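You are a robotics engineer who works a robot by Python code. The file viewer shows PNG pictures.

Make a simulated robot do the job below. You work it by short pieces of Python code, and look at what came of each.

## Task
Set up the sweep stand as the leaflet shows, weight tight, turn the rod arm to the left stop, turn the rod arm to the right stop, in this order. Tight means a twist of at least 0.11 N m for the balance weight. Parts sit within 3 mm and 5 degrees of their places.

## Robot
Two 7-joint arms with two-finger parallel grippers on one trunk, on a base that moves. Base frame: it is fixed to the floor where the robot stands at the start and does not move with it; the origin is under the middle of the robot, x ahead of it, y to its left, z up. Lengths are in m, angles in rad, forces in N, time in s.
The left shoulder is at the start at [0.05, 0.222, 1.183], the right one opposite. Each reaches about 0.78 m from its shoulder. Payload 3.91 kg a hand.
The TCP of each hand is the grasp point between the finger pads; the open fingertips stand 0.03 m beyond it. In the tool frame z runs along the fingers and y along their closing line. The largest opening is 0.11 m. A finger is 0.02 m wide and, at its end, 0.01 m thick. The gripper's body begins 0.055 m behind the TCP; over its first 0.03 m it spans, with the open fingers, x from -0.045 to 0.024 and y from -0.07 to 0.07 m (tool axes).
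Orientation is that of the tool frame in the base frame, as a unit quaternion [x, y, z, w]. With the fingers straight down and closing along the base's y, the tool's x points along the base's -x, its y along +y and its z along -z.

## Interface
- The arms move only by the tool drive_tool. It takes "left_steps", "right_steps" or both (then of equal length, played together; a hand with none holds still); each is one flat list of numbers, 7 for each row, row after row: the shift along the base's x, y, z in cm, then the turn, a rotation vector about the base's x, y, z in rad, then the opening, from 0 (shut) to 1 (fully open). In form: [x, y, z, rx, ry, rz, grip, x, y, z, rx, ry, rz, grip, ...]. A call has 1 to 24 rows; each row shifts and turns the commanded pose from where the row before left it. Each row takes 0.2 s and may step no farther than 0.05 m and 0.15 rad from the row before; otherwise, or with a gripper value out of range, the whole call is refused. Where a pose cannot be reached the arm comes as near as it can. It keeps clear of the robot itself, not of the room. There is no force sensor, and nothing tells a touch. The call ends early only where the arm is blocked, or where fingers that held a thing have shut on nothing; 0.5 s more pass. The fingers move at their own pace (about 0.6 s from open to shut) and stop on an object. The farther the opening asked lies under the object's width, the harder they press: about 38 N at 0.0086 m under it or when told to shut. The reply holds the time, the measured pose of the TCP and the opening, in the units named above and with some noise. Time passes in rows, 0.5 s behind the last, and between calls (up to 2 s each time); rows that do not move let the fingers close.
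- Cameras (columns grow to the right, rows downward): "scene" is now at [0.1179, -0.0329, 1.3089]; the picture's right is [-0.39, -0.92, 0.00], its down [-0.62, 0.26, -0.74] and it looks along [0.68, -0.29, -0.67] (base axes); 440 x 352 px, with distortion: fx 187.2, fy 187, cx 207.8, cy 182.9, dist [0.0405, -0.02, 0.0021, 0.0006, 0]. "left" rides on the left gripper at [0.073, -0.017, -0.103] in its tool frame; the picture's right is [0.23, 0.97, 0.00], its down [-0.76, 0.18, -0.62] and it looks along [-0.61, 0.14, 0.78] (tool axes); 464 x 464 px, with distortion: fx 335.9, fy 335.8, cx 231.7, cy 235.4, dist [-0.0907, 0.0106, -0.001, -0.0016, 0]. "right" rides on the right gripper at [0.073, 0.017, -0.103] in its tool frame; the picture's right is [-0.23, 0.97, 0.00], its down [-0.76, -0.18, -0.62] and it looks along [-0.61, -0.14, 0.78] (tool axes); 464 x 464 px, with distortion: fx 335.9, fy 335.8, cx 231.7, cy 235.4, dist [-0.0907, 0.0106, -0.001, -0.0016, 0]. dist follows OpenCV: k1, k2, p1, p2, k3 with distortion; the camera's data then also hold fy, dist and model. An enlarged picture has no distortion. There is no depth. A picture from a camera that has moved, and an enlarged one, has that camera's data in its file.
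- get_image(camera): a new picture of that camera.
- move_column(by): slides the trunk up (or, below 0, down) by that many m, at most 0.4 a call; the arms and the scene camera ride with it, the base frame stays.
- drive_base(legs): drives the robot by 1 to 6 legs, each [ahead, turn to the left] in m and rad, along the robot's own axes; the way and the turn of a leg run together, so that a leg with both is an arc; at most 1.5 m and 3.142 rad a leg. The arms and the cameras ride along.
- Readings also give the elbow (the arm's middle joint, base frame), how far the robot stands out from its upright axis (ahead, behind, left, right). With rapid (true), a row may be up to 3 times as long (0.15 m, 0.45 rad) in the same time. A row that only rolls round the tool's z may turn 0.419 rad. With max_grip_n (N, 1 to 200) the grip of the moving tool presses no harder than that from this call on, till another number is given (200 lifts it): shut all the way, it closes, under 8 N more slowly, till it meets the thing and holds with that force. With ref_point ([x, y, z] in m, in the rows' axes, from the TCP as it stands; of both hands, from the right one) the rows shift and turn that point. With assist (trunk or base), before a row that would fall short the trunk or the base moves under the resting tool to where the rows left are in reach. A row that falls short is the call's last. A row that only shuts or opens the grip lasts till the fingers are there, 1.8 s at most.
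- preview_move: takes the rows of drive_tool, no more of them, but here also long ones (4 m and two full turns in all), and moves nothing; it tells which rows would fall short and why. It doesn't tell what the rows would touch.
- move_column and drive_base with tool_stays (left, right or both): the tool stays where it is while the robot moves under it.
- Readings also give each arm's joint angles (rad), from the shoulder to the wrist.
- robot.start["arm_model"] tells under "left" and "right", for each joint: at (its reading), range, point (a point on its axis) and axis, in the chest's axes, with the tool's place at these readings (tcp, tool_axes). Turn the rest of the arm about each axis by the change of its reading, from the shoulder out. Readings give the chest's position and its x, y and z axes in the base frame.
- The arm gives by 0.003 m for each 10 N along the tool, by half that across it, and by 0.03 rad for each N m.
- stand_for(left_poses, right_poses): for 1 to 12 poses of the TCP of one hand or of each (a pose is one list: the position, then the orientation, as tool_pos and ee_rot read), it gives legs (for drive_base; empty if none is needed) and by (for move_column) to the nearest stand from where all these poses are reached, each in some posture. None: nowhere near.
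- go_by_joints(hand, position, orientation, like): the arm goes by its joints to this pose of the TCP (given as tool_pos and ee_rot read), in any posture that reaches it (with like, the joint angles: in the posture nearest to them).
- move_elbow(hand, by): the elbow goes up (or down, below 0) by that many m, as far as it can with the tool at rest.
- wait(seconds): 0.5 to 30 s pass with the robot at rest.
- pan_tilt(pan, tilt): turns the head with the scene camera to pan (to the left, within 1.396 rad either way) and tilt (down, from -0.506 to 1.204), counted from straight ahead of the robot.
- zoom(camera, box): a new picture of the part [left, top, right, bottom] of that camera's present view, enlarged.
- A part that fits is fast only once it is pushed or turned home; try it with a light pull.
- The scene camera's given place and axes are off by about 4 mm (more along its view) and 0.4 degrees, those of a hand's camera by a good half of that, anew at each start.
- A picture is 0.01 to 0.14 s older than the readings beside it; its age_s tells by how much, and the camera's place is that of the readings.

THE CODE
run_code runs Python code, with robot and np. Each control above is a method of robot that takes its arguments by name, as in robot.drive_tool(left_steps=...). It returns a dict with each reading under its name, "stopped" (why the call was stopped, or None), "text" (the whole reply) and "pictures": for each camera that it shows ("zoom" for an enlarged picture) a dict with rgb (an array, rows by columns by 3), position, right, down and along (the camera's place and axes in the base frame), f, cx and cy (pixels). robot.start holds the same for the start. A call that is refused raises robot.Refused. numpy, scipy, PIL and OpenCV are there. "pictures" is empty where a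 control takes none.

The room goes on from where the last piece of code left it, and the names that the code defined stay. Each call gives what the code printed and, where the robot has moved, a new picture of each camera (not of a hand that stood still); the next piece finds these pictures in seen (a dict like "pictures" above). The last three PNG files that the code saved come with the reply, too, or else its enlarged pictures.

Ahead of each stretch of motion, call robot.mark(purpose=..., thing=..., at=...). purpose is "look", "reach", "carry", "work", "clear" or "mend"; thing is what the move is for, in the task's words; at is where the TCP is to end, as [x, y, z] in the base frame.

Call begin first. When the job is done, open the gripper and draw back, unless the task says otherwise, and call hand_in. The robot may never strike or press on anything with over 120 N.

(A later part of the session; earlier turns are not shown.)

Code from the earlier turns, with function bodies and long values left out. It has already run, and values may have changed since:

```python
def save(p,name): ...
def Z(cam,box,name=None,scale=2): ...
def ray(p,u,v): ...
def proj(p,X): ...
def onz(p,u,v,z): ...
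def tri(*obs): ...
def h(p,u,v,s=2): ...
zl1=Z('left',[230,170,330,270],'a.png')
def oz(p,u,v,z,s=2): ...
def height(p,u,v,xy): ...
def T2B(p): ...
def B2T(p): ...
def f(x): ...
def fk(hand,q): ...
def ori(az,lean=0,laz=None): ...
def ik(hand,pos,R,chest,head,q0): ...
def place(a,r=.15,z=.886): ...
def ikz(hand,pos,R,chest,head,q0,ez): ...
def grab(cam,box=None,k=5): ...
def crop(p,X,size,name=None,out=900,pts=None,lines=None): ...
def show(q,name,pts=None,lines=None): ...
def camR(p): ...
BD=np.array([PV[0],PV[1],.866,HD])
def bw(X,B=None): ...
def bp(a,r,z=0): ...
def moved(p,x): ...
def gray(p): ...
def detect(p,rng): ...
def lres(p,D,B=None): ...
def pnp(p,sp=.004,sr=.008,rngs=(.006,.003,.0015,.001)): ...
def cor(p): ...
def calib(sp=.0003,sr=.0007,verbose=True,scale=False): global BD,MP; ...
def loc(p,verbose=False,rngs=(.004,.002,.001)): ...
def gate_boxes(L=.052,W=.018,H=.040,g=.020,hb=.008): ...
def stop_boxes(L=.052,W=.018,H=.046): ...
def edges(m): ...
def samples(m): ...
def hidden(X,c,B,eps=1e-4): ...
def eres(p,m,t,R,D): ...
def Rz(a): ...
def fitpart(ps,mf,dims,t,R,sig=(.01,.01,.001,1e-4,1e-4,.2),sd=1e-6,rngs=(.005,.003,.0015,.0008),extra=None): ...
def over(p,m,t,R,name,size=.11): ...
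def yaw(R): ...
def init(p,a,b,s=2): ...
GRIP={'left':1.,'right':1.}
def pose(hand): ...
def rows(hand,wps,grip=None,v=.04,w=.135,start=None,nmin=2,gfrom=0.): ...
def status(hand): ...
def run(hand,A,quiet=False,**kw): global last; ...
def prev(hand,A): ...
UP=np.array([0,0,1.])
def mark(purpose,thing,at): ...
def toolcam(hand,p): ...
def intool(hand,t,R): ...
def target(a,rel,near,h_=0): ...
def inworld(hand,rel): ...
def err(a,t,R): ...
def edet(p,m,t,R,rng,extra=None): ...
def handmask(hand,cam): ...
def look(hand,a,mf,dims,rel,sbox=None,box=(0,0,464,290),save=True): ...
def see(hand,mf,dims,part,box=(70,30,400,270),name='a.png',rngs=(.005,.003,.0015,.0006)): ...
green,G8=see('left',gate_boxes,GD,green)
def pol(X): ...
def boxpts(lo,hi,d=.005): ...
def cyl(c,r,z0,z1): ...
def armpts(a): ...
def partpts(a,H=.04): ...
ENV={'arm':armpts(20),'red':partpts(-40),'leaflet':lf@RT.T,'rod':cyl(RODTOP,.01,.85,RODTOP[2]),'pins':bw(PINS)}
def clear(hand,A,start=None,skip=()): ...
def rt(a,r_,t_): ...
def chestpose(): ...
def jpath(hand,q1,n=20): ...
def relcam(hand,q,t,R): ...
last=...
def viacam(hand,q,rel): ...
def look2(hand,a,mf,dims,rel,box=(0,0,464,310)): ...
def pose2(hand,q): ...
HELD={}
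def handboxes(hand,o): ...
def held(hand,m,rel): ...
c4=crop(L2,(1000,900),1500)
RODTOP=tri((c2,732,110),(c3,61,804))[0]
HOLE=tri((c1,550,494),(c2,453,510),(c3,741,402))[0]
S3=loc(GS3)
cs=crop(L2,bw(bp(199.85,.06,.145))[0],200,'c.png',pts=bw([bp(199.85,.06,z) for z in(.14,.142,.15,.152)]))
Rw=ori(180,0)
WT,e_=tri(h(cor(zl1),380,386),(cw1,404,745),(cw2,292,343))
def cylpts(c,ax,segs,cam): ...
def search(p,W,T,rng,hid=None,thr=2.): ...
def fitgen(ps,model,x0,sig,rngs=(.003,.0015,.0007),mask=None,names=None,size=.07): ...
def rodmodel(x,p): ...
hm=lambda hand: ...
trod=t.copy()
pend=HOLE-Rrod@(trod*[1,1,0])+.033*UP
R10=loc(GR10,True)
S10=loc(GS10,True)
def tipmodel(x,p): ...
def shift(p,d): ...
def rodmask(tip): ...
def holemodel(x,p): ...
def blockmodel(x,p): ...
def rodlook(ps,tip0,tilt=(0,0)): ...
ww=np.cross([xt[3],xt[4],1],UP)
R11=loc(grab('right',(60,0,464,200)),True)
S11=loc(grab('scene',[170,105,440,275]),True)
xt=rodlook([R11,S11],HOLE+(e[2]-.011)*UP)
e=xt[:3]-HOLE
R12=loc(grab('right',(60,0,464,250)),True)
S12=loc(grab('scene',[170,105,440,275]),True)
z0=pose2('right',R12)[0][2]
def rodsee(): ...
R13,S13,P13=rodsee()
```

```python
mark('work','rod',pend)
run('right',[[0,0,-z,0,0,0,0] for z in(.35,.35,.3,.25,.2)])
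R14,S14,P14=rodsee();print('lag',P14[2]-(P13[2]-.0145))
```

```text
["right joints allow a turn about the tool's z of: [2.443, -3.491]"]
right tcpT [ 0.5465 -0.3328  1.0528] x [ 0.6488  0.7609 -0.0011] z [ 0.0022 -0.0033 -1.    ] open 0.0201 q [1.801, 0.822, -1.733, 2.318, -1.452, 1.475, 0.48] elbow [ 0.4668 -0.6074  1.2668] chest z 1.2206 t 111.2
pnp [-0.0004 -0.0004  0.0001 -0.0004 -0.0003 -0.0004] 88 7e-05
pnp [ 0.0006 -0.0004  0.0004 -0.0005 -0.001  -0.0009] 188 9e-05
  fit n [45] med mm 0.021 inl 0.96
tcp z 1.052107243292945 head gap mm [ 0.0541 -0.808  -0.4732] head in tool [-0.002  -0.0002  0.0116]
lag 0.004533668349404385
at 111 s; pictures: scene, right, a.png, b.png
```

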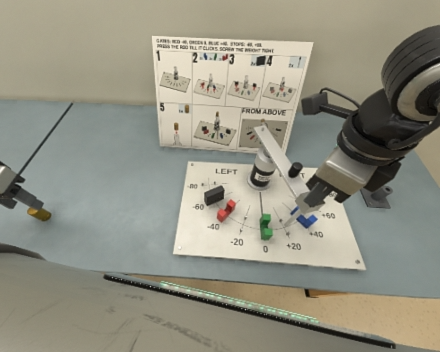

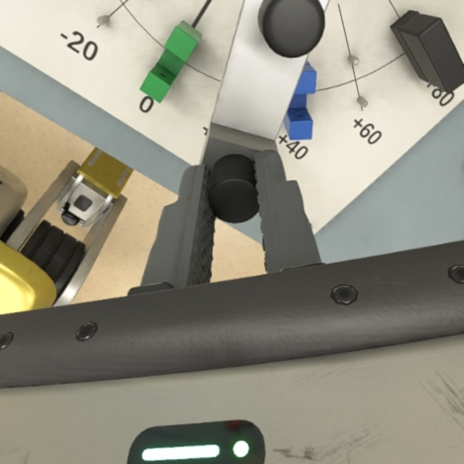

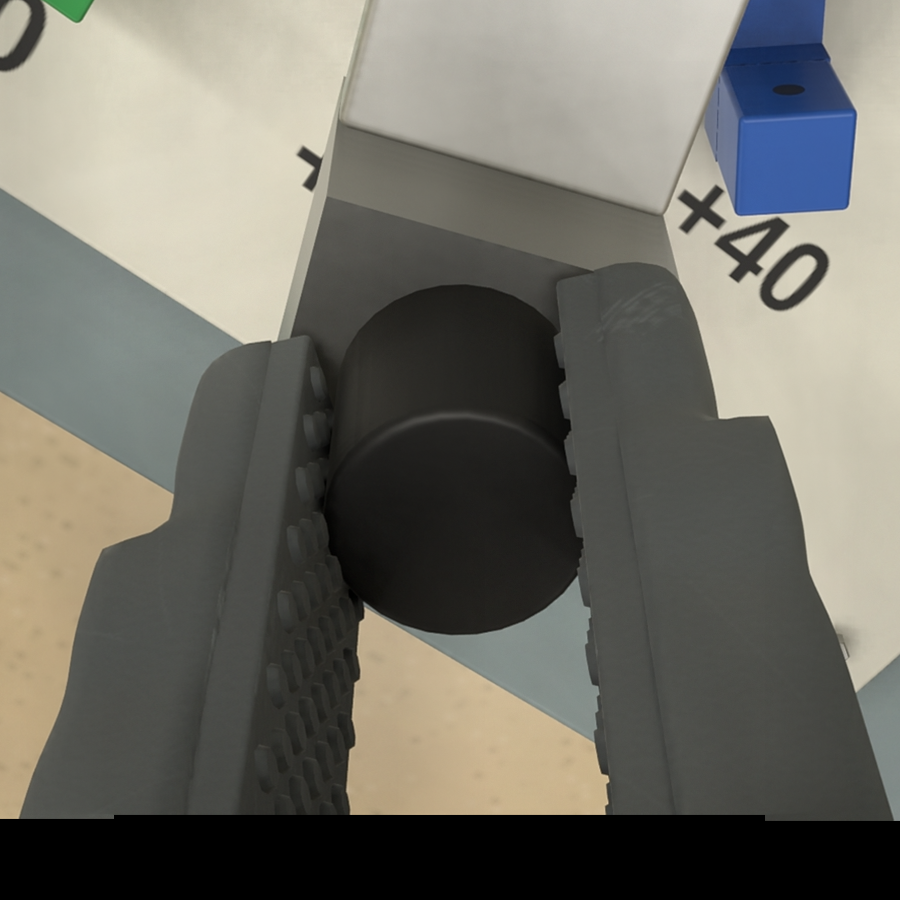

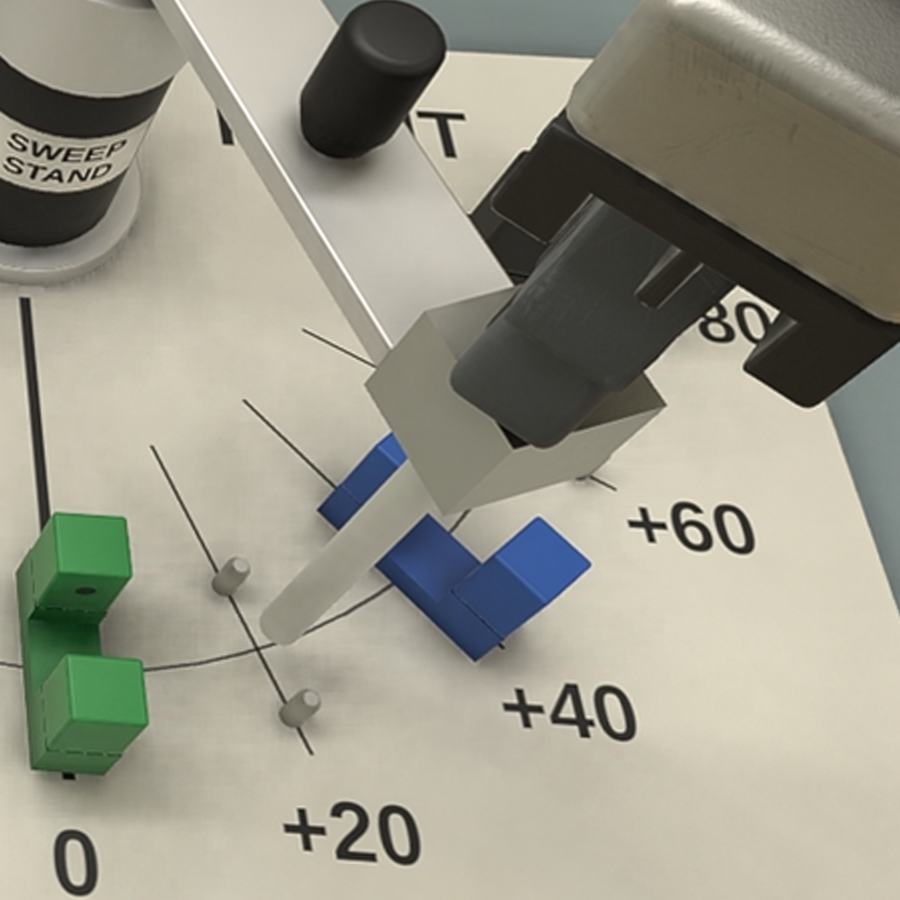

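```python
mark('work','rod',pend)
run('right',[[0,0,z,0,0,0,0] for z in(.3,.2,.15)])
R15,S15,P15=rodsee();print('rose',P15[2]-P14[2],'stretch',(P13[2]-.0145+.0065)-P15[2])
```

```text
["right joints allow a turn about the tool's z of: [2.443, -3.491]"]
right tcpT [ 0.5466 -0.3328  1.0528] x [ 0.6488  0.7609 -0.003 ] z [ 0.0006 -0.0044 -1.    ] open 0.0201 q [1.803, 0.822, -1.731, 2.32, -1.449, 1.475, 0.482] elbow [ 0.463  -0.6042  1.2661] chest z 1.2223 t 112.0
pnp [-0.0005 -0.0004  0.0001 -0.0004 -0.0005 -0.0002] 89 7e-05
pnp [ 0.0006 -0.0003  0.0003 -0.0003 -0.0011 -0.001 ] 186 9e-05
  fit n [44] med mm 0.02 inl 0.98
tcp z 1.0521102004512106 head gap mm [ 0.018  -0.6814 -0.4477] head in tool [-0.002  -0.0002  0.0115]
rose 2.957158265592952e-06 stretch 0.0019633744923299723
at 112 s; pictures: scene, a.png, b.png
```

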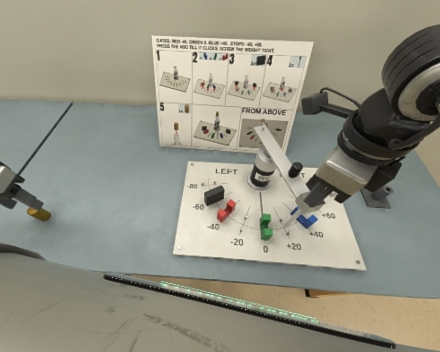

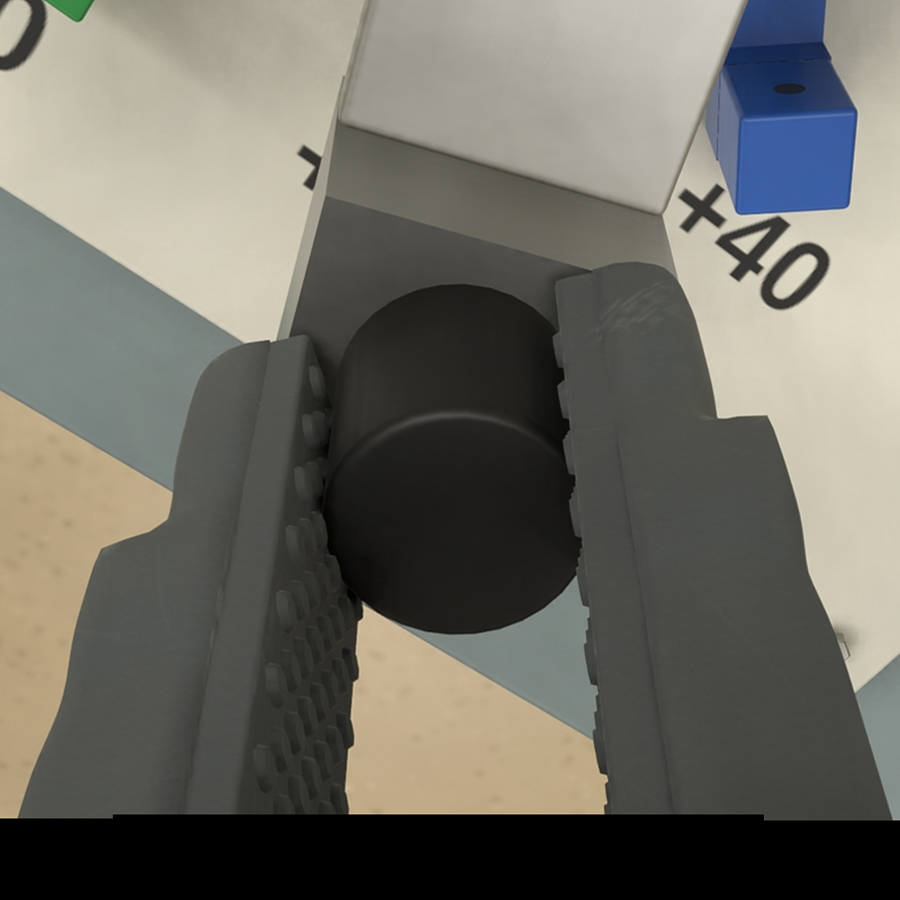

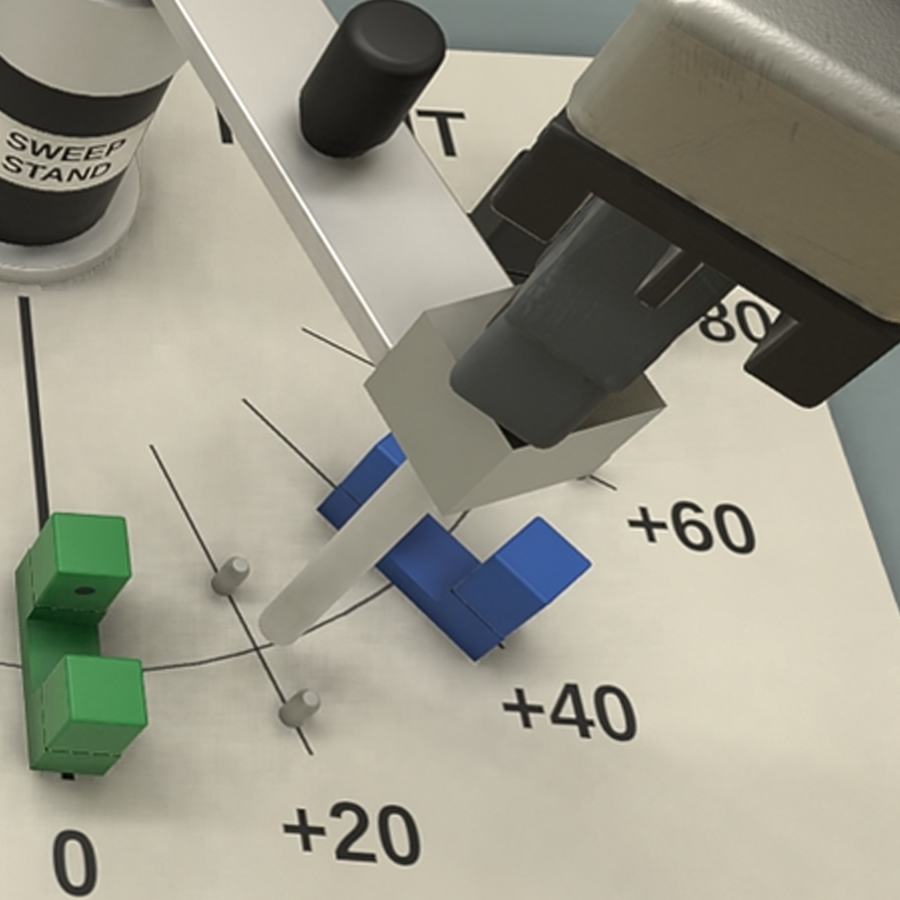

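```python
p,R=pose('right');p2=T2B([.53,-.44,1.10])
A0=np.array([[0,0,-.2,0,0,0,0],[0,0,0,0,0,0,.3],[0,0,0,0,0,0,.38]]);GRIP['right']=.38
A=rows('right',[(p+.032*UP,R),(p+T2B([-.003,-.025,.046]),R),(p2,R)],v=.03)
mark('clear','rod',p2);run('right',np.r_[A0,A])
G12=grab('left',(150,60,320,250));q=cor(G12)
def wmodel(x,p): return cylpts(x[:3],np.array([x[3],x[4],1]),[(x[5],0,x[6],1,1)],p['position'])
xw=fitgen([cor(G8),S3,cor(zl1)],wmodel,[*WT[:2],.848,0,0,.015,.045],[.003]*3+[1e-4]*2+[.002,.002]);print(B2T(xw[:3]),xw[3:])
xw=fitgen([q],wmodel,[*xw[:2],.848,0,0,*xw[5:]],[.003,.003,.0001]+[1e-4]*2+[.002,.002],names=['a.png']);print(B2T(xw[:3]),xw[3:],relcam('left',q,xw[:3],np.eye(3))[0])
GS16=grab('scene',[170,105,380,275],k=6);S16=loc(GS16,True);cs2=crop(S16,bw(bp(200,.058,.145))[0],120,'b.png');crop(S16,bw(bp(20,.08,.1))[0],800,'c.png');
```

```text
["right joints allow a turn about the tool's z of: [2.793, -2.967]"]
right tcpT [ 0.5306 -0.4409  1.1019] x [ 0.6488  0.7609 -0.0005] z [ 0.0011 -0.0017 -1.    ] open 0.0422 q [1.927, 1.248, -1.67, 2.332, -1.326, 1.665, 0.093] elbow [ 0.3531 -0.6655  1.2578] chest z 1.2221 t 114.6
  fit n [22, 35, 64] med mm 0.085 inl 0.74
[0.5406 0.296  0.8489] [ 0.     -0.      0.0134  0.0441]
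  fit n [64] med mm 0.02 inl 1.0
[0.5438 0.2954 0.848 ] [-0.     -0.      0.0142  0.0359] [-0.0037  0.0023  0.0954]
pnp [ 0.0006 -0.0007  0.0003 -0.0011 -0.0011 -0.0008] 187 0.00011
at 115 s; pictures: scene, right, a.png, b.png, c.png
```

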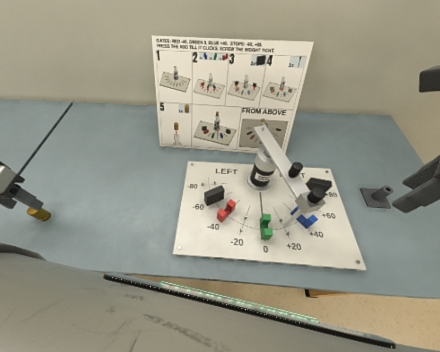

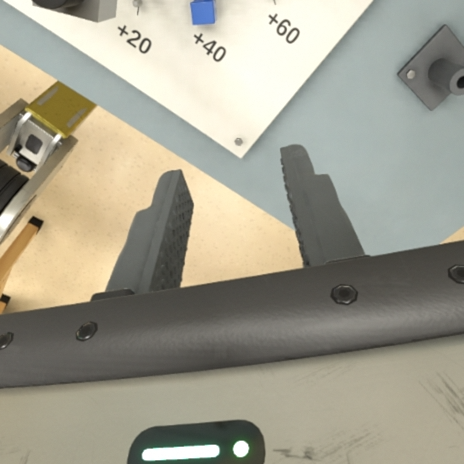

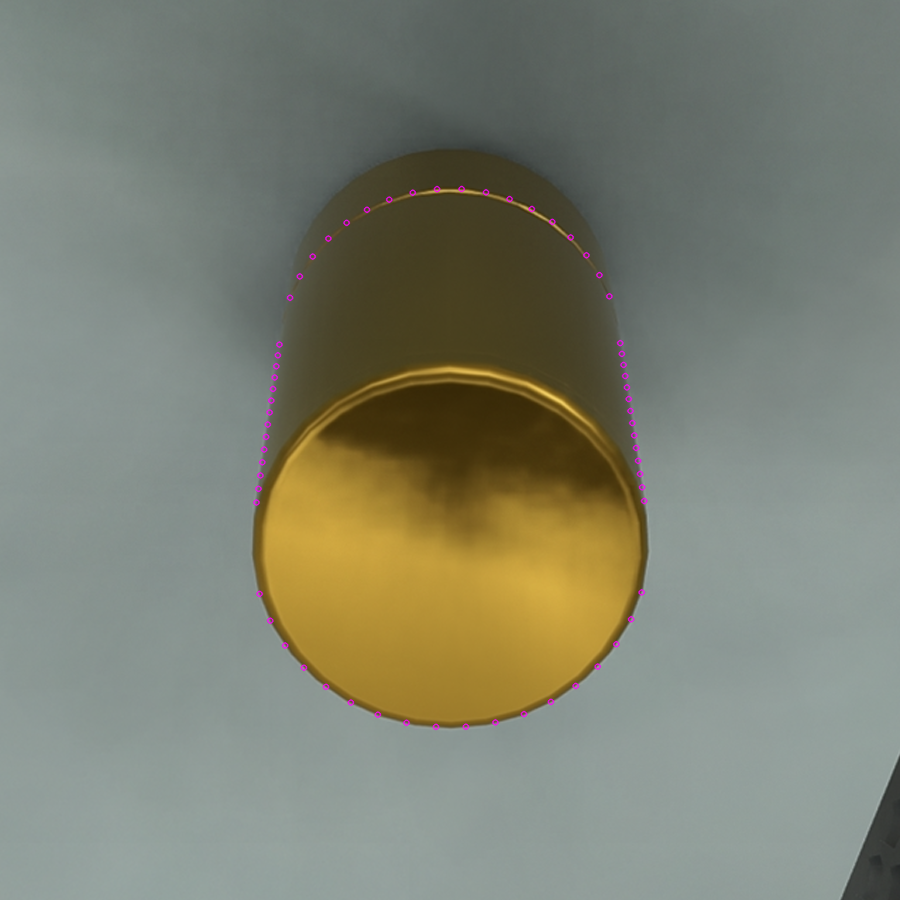

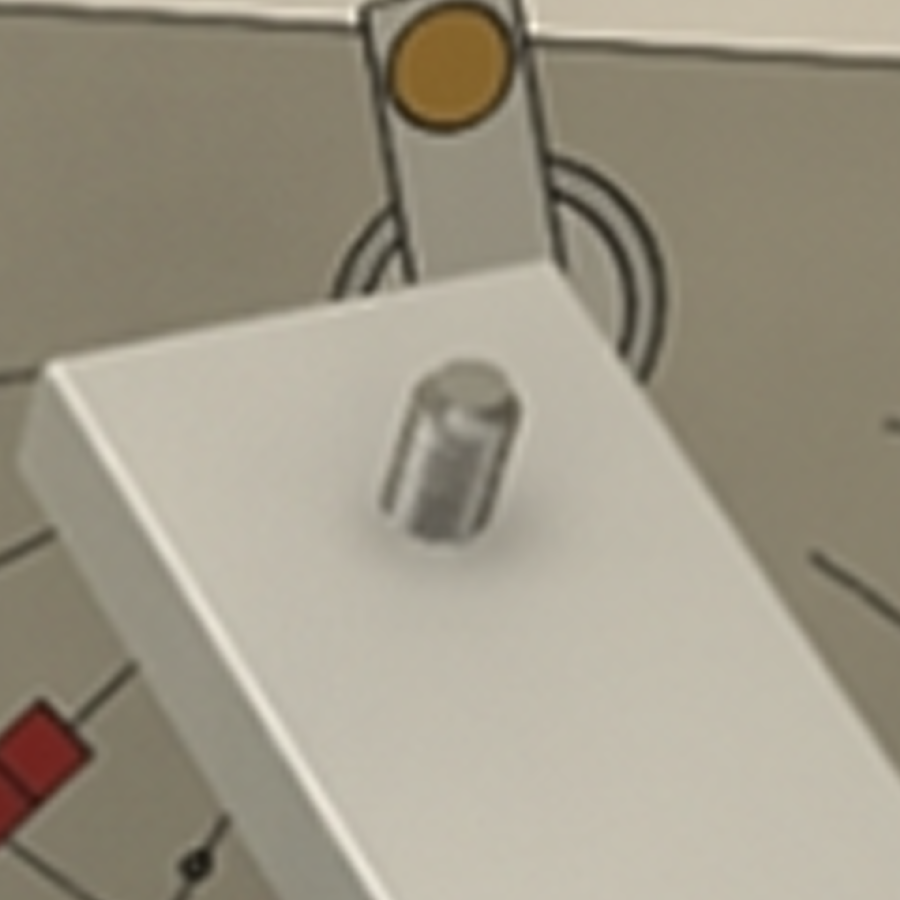

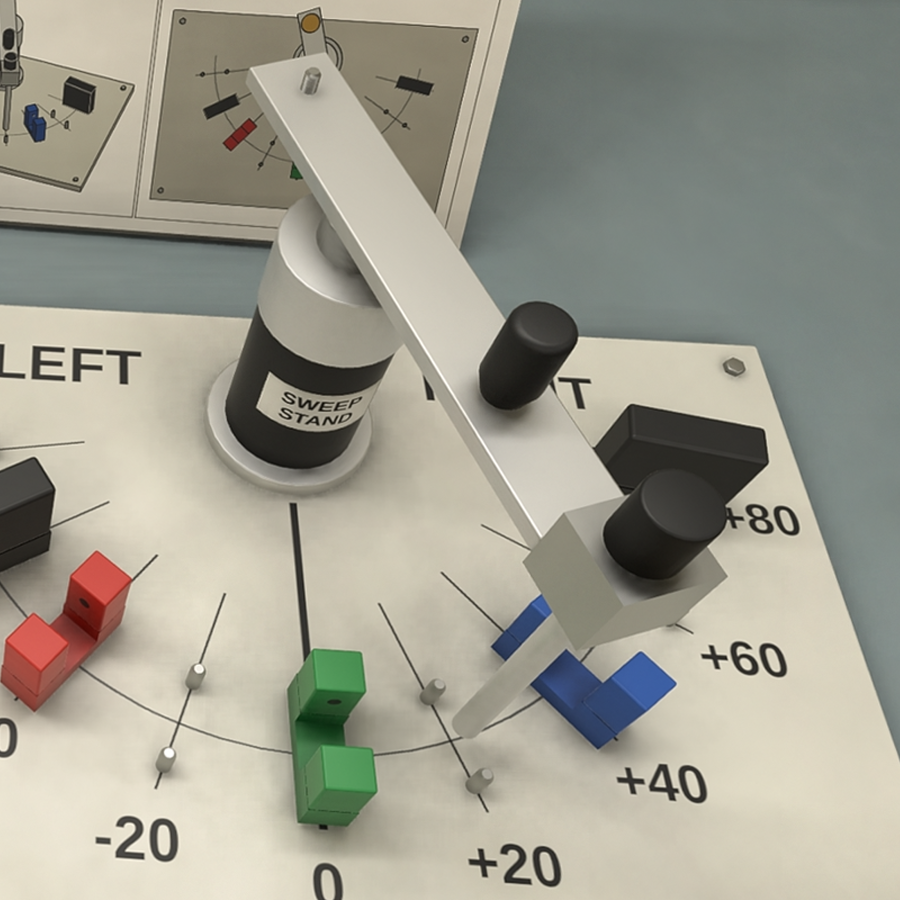

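```python
x0=xw.copy();x0[:3]+=T2B([-.0045,0,0]);x0[5:]=[.0135,.0445]
xw=fitgen([q],wmodel,x0,[.003,.003,.0001]+[1e-4]*2+[.001,.001],names=['a.png'],rngs=(.0012,.0007,.0005));tw=relcam('left',q,xw[:3],np.eye(3))[0];print(B2T(xw[:3]),xw[3:],tw)
for p_ in(cor(G8),S3,cor(zl1)):
    x=fitgen([p_],wmodel,[*WT[:2],.848,0,0,.0135,.0445],[.003,.003,.0001]+[1e-4]*2+[.001,.001],rngs=(.003,.002,.001,.0005));print(B2T(x[:3]),x[5:])
ST,e_=tri((cs,409,441),(cs2,472,384));print('stud top',B2T(ST),pol(ST),e_)
for o in([(cs,471,365),(cs2,437,512)],[(c4,290,409),(cs2,50,368)]): X,e_=tri(*o);print(pol(X),e_)
```

```text
fit n [64] med mm 0.016 inl 1.0
[0.5401 0.2944 0.848 ] [-0.     -0.      0.0135  0.0437] [-0.      0.0014  0.0954]
  fit n [62] med mm 0.034 inl 0.92
[0.5404 0.2928 0.848 ] [0.0135 0.045 ]
  fit n [63] med mm 0.002 inl 0.9
[0.54   0.2941 0.848 ] [0.0134 0.0442]
  fit n [62] med mm 0.002 inl 0.92
[0.5409 0.2963 0.848 ] [0.0134 0.0443]
stud top [ 0.7421 -0.2625  1.0111] [   0.0577 -159.7155    0.1499] [0.00011781558500047654, 0.00011781558500048108]
[   0.0579 -160.0765    0.1406] [0.00021857961075595086, 0.00021857961075597042]
[   0.076  -147.445     0.1412] [0.000415082314719956, 0.00041508231472014556]
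at 115 s; pictures: a.png
```

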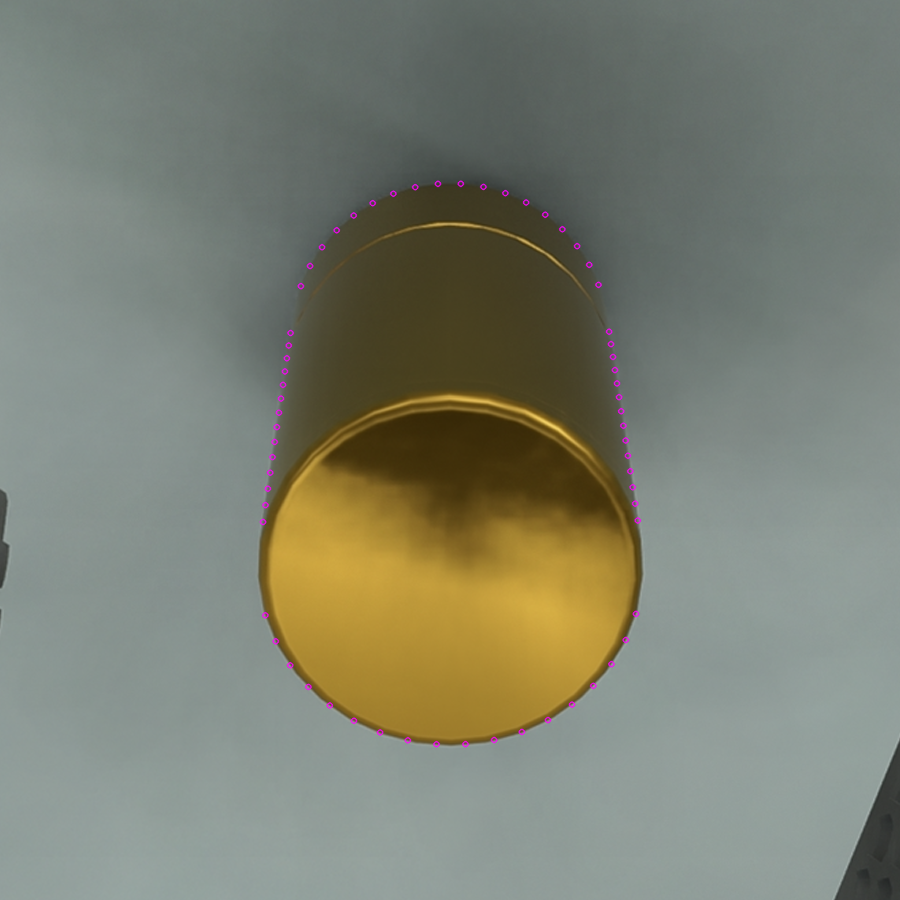

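```python
p,R=pose('left');pg=p+R@(tw-[0,0,.046])
mark('reach','balance weight',pg)
run('left',rows('left',[(pg,Rw)],v=.025,grip=.37,gfrom=.3))
def wsee(x0,name='a.png',sig=(.003,.003,.0001,1e-4,1e-4,.0005,.001)):
    g=grab('left',(150,60,320,270));q=cor(g)
    x=fitgen([q],wmodel,x0,sig,names=[name],rngs=(.002,.001,.0005),mask=hm('left'));t,M=relcam('left',q,x[:3],np.eye(3));print(B2T(x[:3]),x[3:],'in tool',t,M@[x[3],x[4],1]);return x,t,g
xw2,tw,g=wsee(xw)
```

```text
["left joints allow a turn about the tool's z of: [3.316, -2.793]"]
left tcpT [0.5417 0.2975 0.895 ] x [-1.     -0.0053 -0.0006] z [ 0.0007 -0.0039 -1.    ] open 0.0402 q [1.606, 1.934, -2.098, 2.047, 1.319, -1.141, 0.307] elbow [0.2869 0.3577 1.2086] chest z 1.2221 t 115.7
  fit n [64] med mm 0.015 inl 1.0
[0.5398 0.2945 0.848 ] [-0.     -0.      0.0137  0.0444] in tool [ 0.0005 -0.0018  0.0463] [-0.0003 -0.005  -1.    ]
at 116 s; pictures: scene, left, a.png
```

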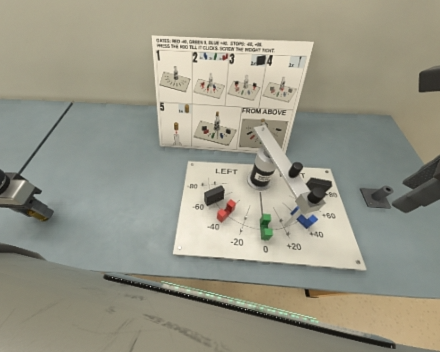

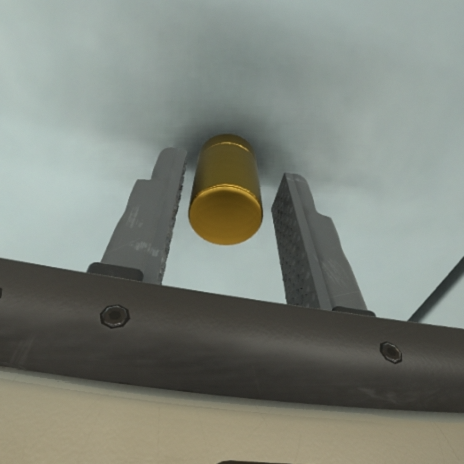

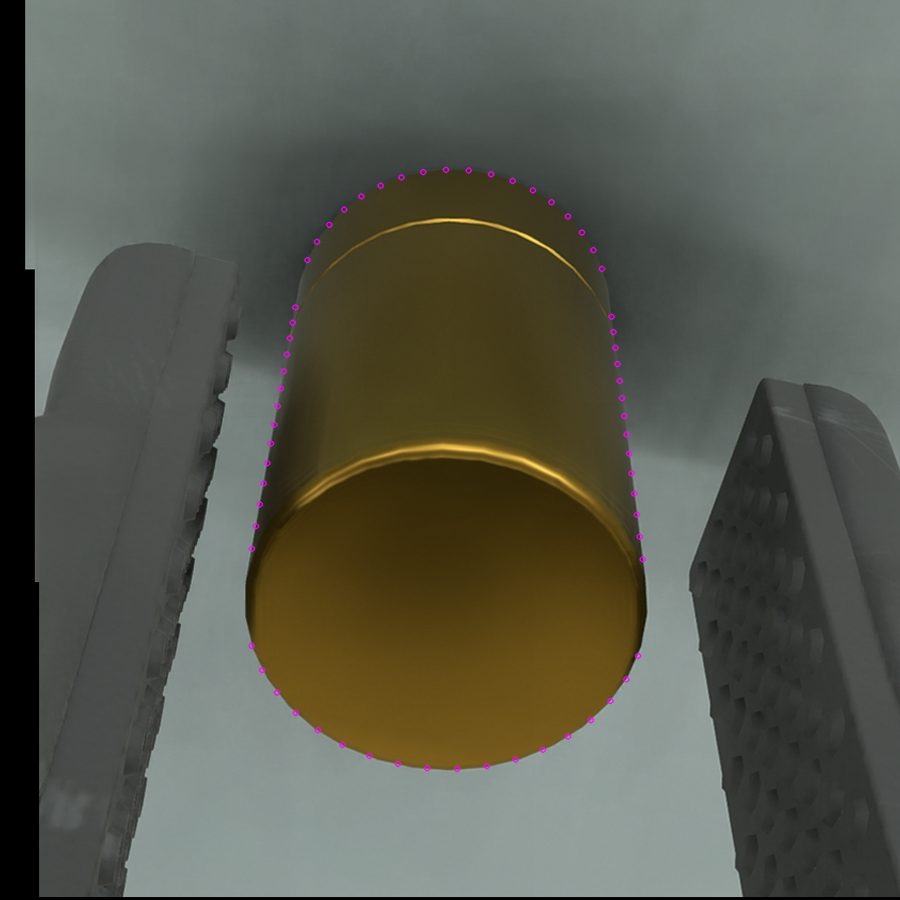

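```python
p,R=pose('left');d=R@[.0008,-.002,0]
run('left',[[*(d*100),0,0,0,.33],[0,0,0,0,0,0,.29],[0,0,0,0,0,0,0]])
xw3,tw,GW0=wsee(xw2)
STUD=bw(bp(200.2,.058,.141))[0];p,R=pose('left')
ENV['arm']=np.r_[armpts(20),cyl(HOLE,.011,1.019,1.041)];ENV['rod']=cyl(RODTOP,.011,.85,.9);HELD['left']=([-.014,-.014,0],[.014,.014,.046])
for az in(275,285):
    A=rows('left',[(p+T2B([.005,-.01,.06]),ori(185)),(T2B([.64,.04,1.06]),ori(230)),(STUD+T2B([-.015,.04,.095]),ori(az-5)),(STUD+.066*UP,ori(az))]);print(len(A));prev('left',np.r_[A,[[0,0,-2,0,0,0,0]]]);clear('left',A)
ch,hd=chestpose()
for ez in(1.2,1.25,1.3):
    q_,e_,P=ikz('left',STUD+.05*UP,ori(275),ch,hd,np.array([1.7,0,-1.7,1,1.5,-1.5,2.5]),ez);print(q_,e_,B2T(P[3]))
```

```text
["left joints allow a turn about the tool's z of: [3.316, -2.793]"]
left tcpT [0.5401 0.2945 0.894 ] x [-1.      0.0009 -0.0016] z [ 0.0016  0.0023 -1.    ] open 0.026 q [1.6, 1.934, -2.096, 2.061, 1.307, -1.141, 0.319] elbow [0.2885 0.3581 1.2097] chest z 1.2221 t 116.7
  fit n [56] med mm 0.03 inl 1.0
[0.5422 0.296  0.848 ] [-0.     -0.      0.0137  0.0449] in tool [-0.0016  0.0009  0.0472] [-0.0002  0.0012 -1.    ]
18
every row is in reach
{'arm': (0.015, 'part', 17)}
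18
every row is in reach
{'arm': (0.015, 'part', 17)}
[ 1.4814 -0.0219 -1.3469  1.1033  1.3872 -1.7304  2.8898] 9.351433985271205e-11 [ 0.6291 -0.0003  1.2   ]
[ 1.6708 -0.0092 -1.6614  1.1033  1.7013 -1.5346  2.895 ] 1.6000000158422502e-09 [0.6294 0.003  1.25  ]
[ 1.8644 -0.0597 -1.9895  1.1033  2.0404 -1.3374  2.8335] 1.3987970490688881e-09 [ 0.6173 -0.0089  1.3   ]
at 117 s; pictures: scene, left, a.png
```

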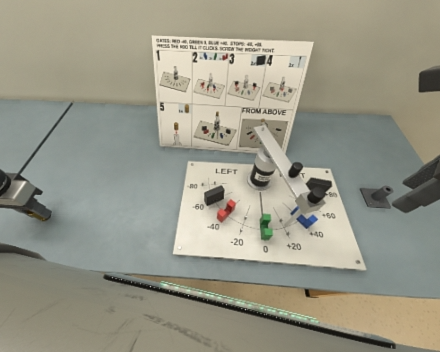

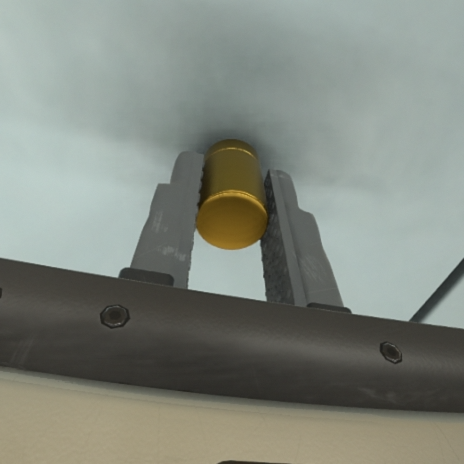

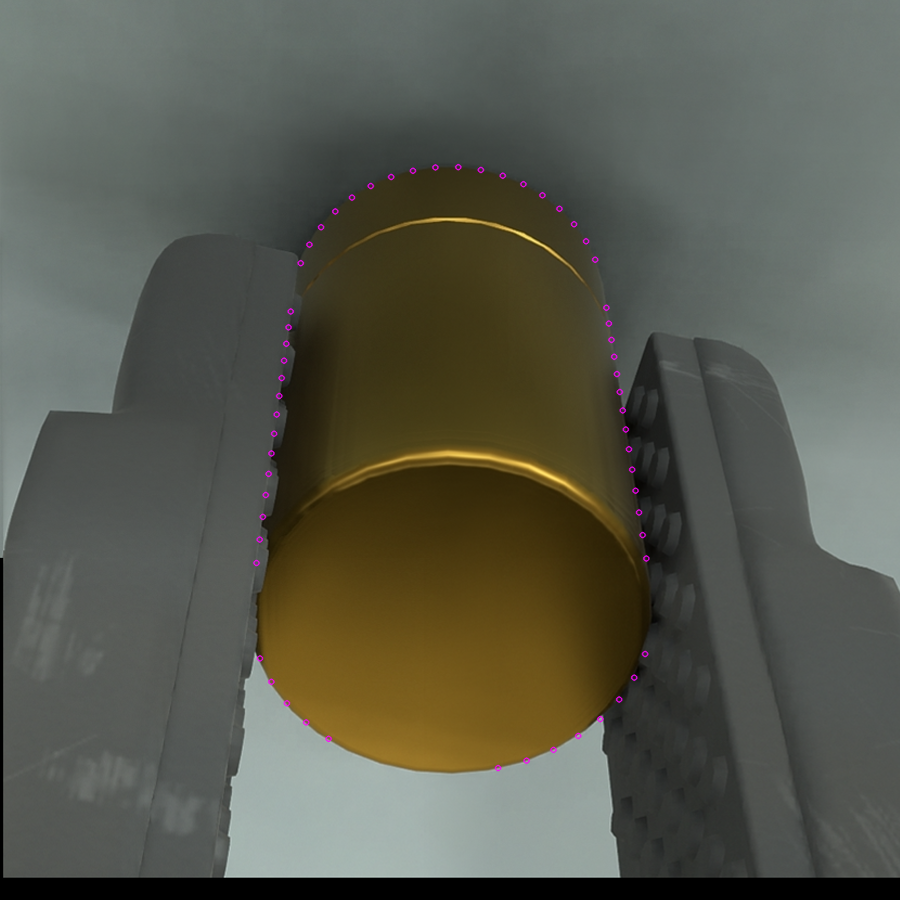

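```python
az=274;Rs_=ori(az);tw=np.array([-.001,.0005,.046]);pw_=STUD-Rs_@tw
A=rows('left',[(p+T2B([.005,-.01,.06]),ori(185)),(T2B([.64,.04,1.06]),ori(230)),(STUD+T2B([-.015,.04,.095]),ori(az-5)),(pw_+.02*UP,Rs_)])
mark('carry','balance weight',pw_);run('left',A)
def wlook(tw,names=('a.png','b.png')):
    g=grab('left',(0,0,464,290));g['r']=last;l=loc(g,True);s=loc(grab('scene',[170,85,380,275],k=6),True);P,Q=pose2('left',l)
    def wm(x,p): return cylpts(x[:3],np.array([x[3],x[4],1]),[(x[5],0,x[6],1,p['cam']=='left')],p['position'])
    x=fitgen([l,s],wm,[*(P+Q@tw),-Q[0,2],-Q[1,2],.0135,.0443],(.002,.002,.002,.01,.01,.0003,.001),rngs=(.002,.001,.0005),mask=hm('left'),names=names,size=.08)
    print('weight-stud mm',B2T(x[:3]-STUD)*1000,x[3:],'in tool',Q.T@(x[:3]-P),'tcp-stud',B2T(P-STUD)*1000);return x,l,s
xw4,L17,S17=wlook(tw)
```

```text
["left joints allow a turn about the tool's z of: [5.76, -0.175]"]
left tcpT [ 0.7426 -0.2625  1.0672] x [ 0.074  -0.9972 -0.0044] z [ 0.0005  0.0044 -1.    ] open 0.0265 q [1.735, -0.019, -1.712, 1.093, 1.784, -1.524, 2.869] elbow [ 0.6272 -0.0014  1.2665] chest z 1.2224 t 120.9
pnp [ 0.0007 -0.     -0.0004  0.002   0.001  -0.0012] 83 8e-05
pnp [ 0.0004 -0.0006  0.0005 -0.0011 -0.001  -0.0012] 186 9e-05
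  fit n [61, 21] med mm 0.024 inl 0.95
weight-stud mm [ 0.2723 -0.7614 20.2399] [-0.0032  0.0102  0.0135  0.0436] in tool [-0.0004  0.0005  0.0445] tcp-stud [ 0.7409 -1.1711 64.7467]
at 121 s; pictures: scene, left, a.png, b.png
```

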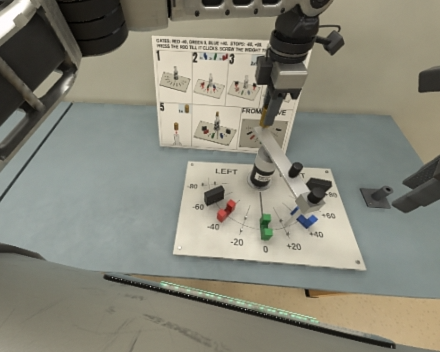

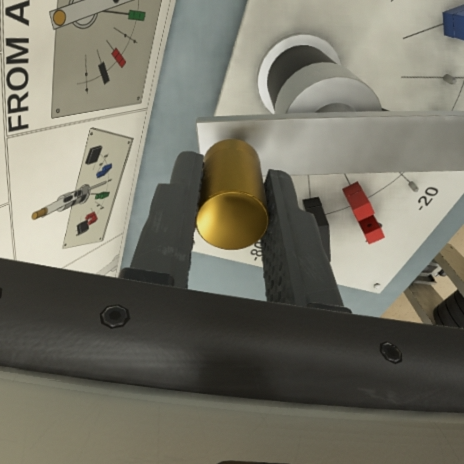

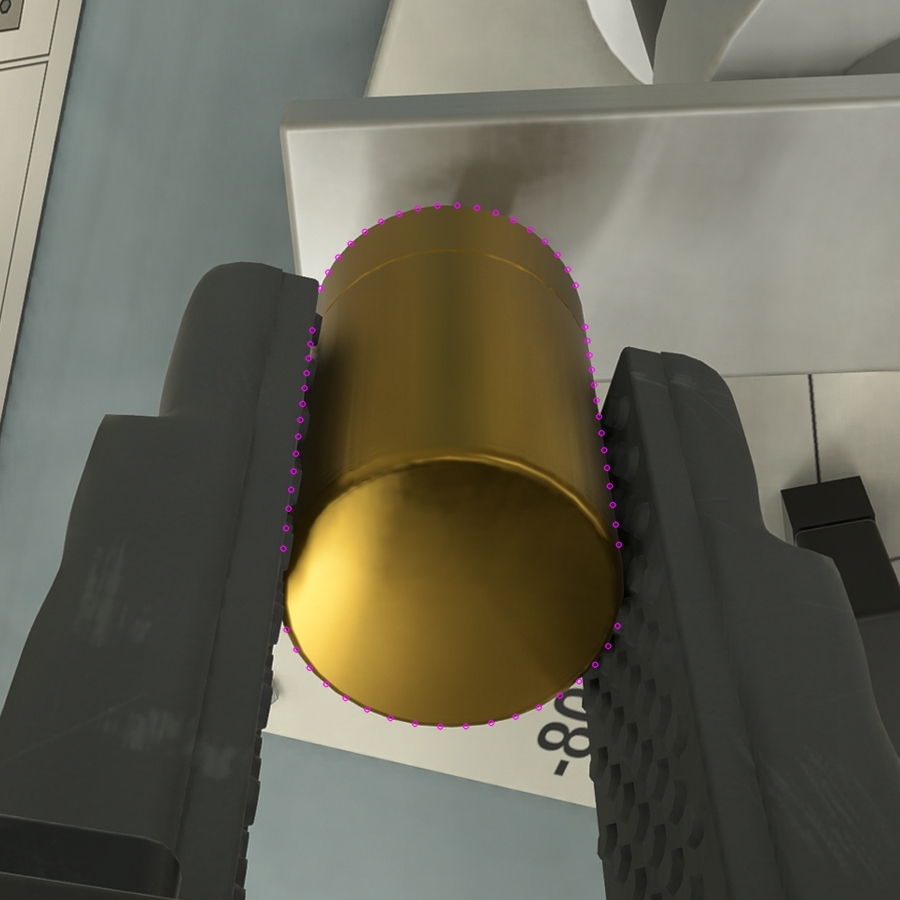

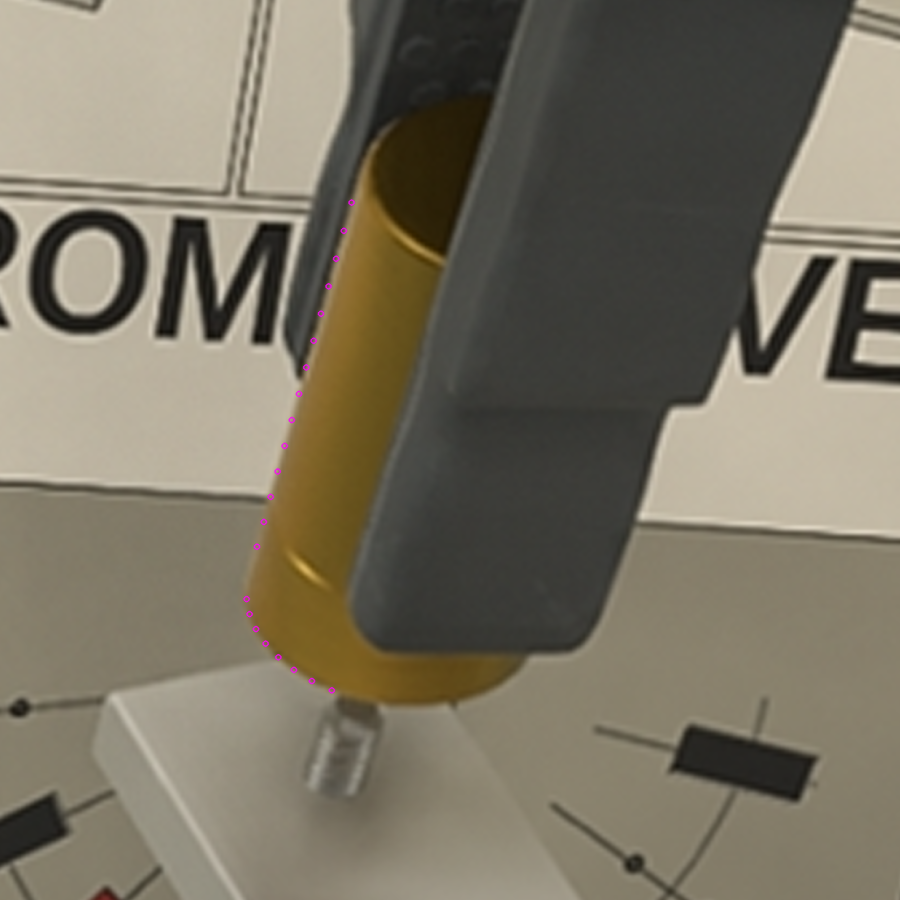

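```python
tw=np.array([-.0004,.0005,.0445]);e=xw4[:3]-STUD
mark('carry','balance weight',pw_)
run('left',[[-e[0]*100,-e[1]*100,-.45,0,0,0,0],[0,0,-.45,0,0,0,0],[0,0,-.3,0,0,0,0],[0,0,-.25,0,0,0,0]])
xw5,L18,S18=wlook(tw);print('commanded',e[2]*1000-14.5)
```

```text
["left joints allow a turn about the tool's z of: [5.76, -0.175]"]
left tcpT [ 0.7421 -0.2632  1.0537] x [ 0.0724 -0.9974 -0.0044] z [ 0.0005  0.0044 -1.    ] open 0.0265 q [1.71, -0.016, -1.721, 1.103, 1.765, -1.503, 2.876] elbow [0.6247 0.0009 1.2615] chest z 1.2224 t 122.0
pnp [ 0.0012  0.0002 -0.0017  0.0016  0.0009  0.0004] 68 8e-05
pnp [ 0.0003 -0.0006  0.0005 -0.0011 -0.001  -0.0013] 185 9e-05
  fit n [62, 21] med mm 0.037 inl 0.94
weight-stud mm [-0.6127 -0.4376  6.8251] [-0.0038  0.0136  0.0135  0.0434] in tool [-0.0005  0.0005  0.0448] tcp-stud [-0.1049 -1.0841 51.5805]
commanded 5.739942032970191
at 122 s; pictures: scene, left, a.png, b.png
```

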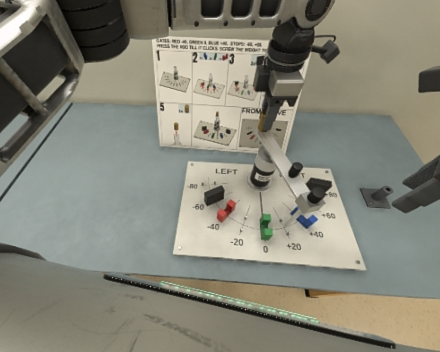

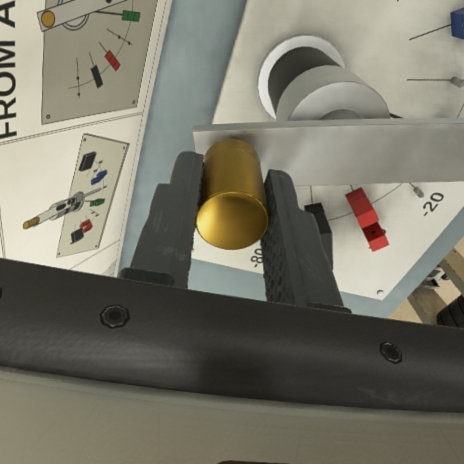

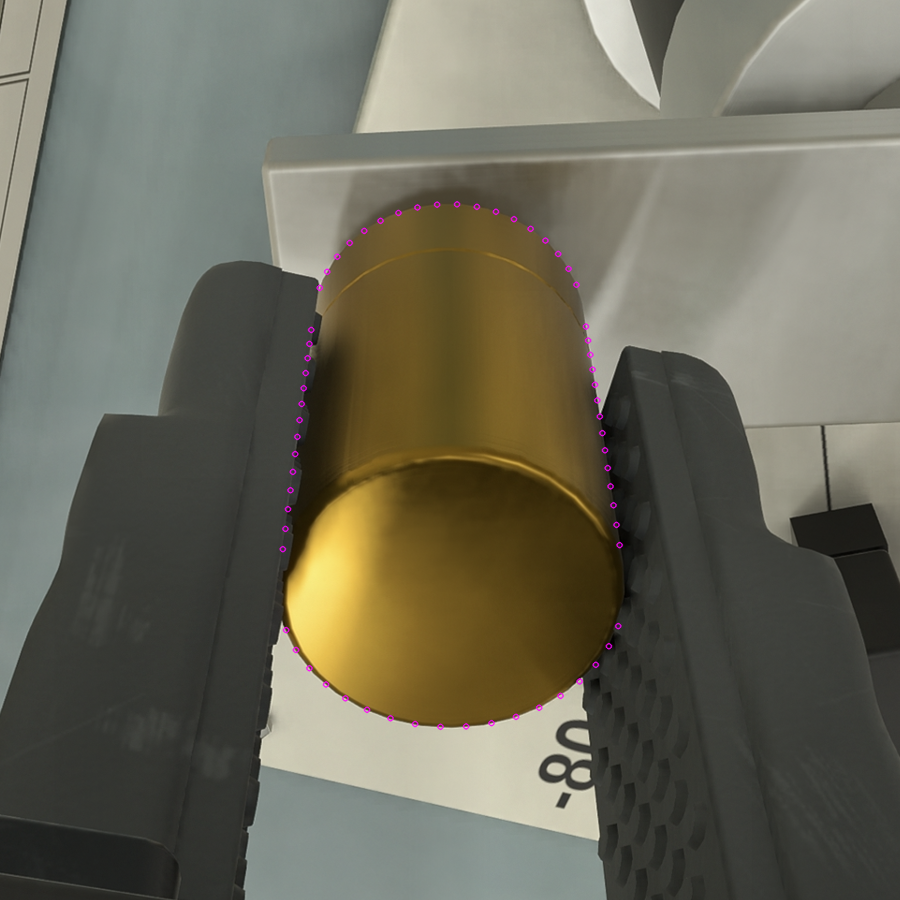

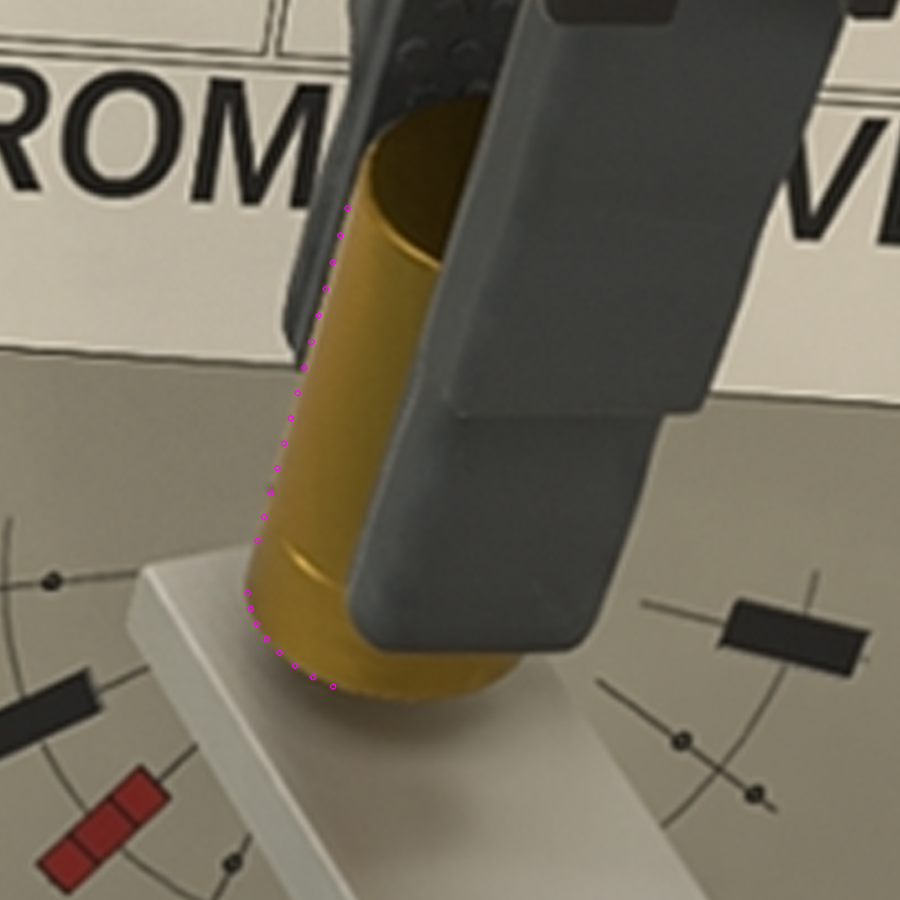

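```python
e=xw5[:3]-STUD;zc=5.74
mark('work','balance weight',pw_)
run('left',[[-e[0]*70,-e[1]*70,-.18,0,0,0,0]]);zc-=1.8
xw6,L19,S19=wlook(tw);print('commanded',zc)
```

```text
["left joints allow a turn about the tool's z of: [5.76, -0.175]"]
left tcpT [ 0.7422 -0.2628  1.0527] x [ 0.0724 -0.9974 -0.0037] z [-0.005   0.0033 -1.    ] open 0.0265 q [1.709, -0.017, -1.721, 1.098, 1.766, -1.503, 2.871] elbow [0.6247 0.0009 1.2615] chest z 1.2224 t 122.7
pnp [ 0.0002 -0.0005  0.0003  0.0015 -0.0004 -0.0026] 67 7e-05
pnp [ 0.0005 -0.0008  0.0004 -0.0013 -0.0011 -0.001 ] 187 0.0001
  fit n [62, 21] med mm 0.027 inl 0.92
weight-stud mm [-0.6884 -0.2072  6.0021] [-0.0009  0.0064  0.0135  0.0436] in tool [-0.0004  0.0005  0.0446] tcp-stud [-0.0875 -0.6988 50.5836]
commanded 3.9400000000000004
at 123 s; pictures: scene, a.png, b.png
```

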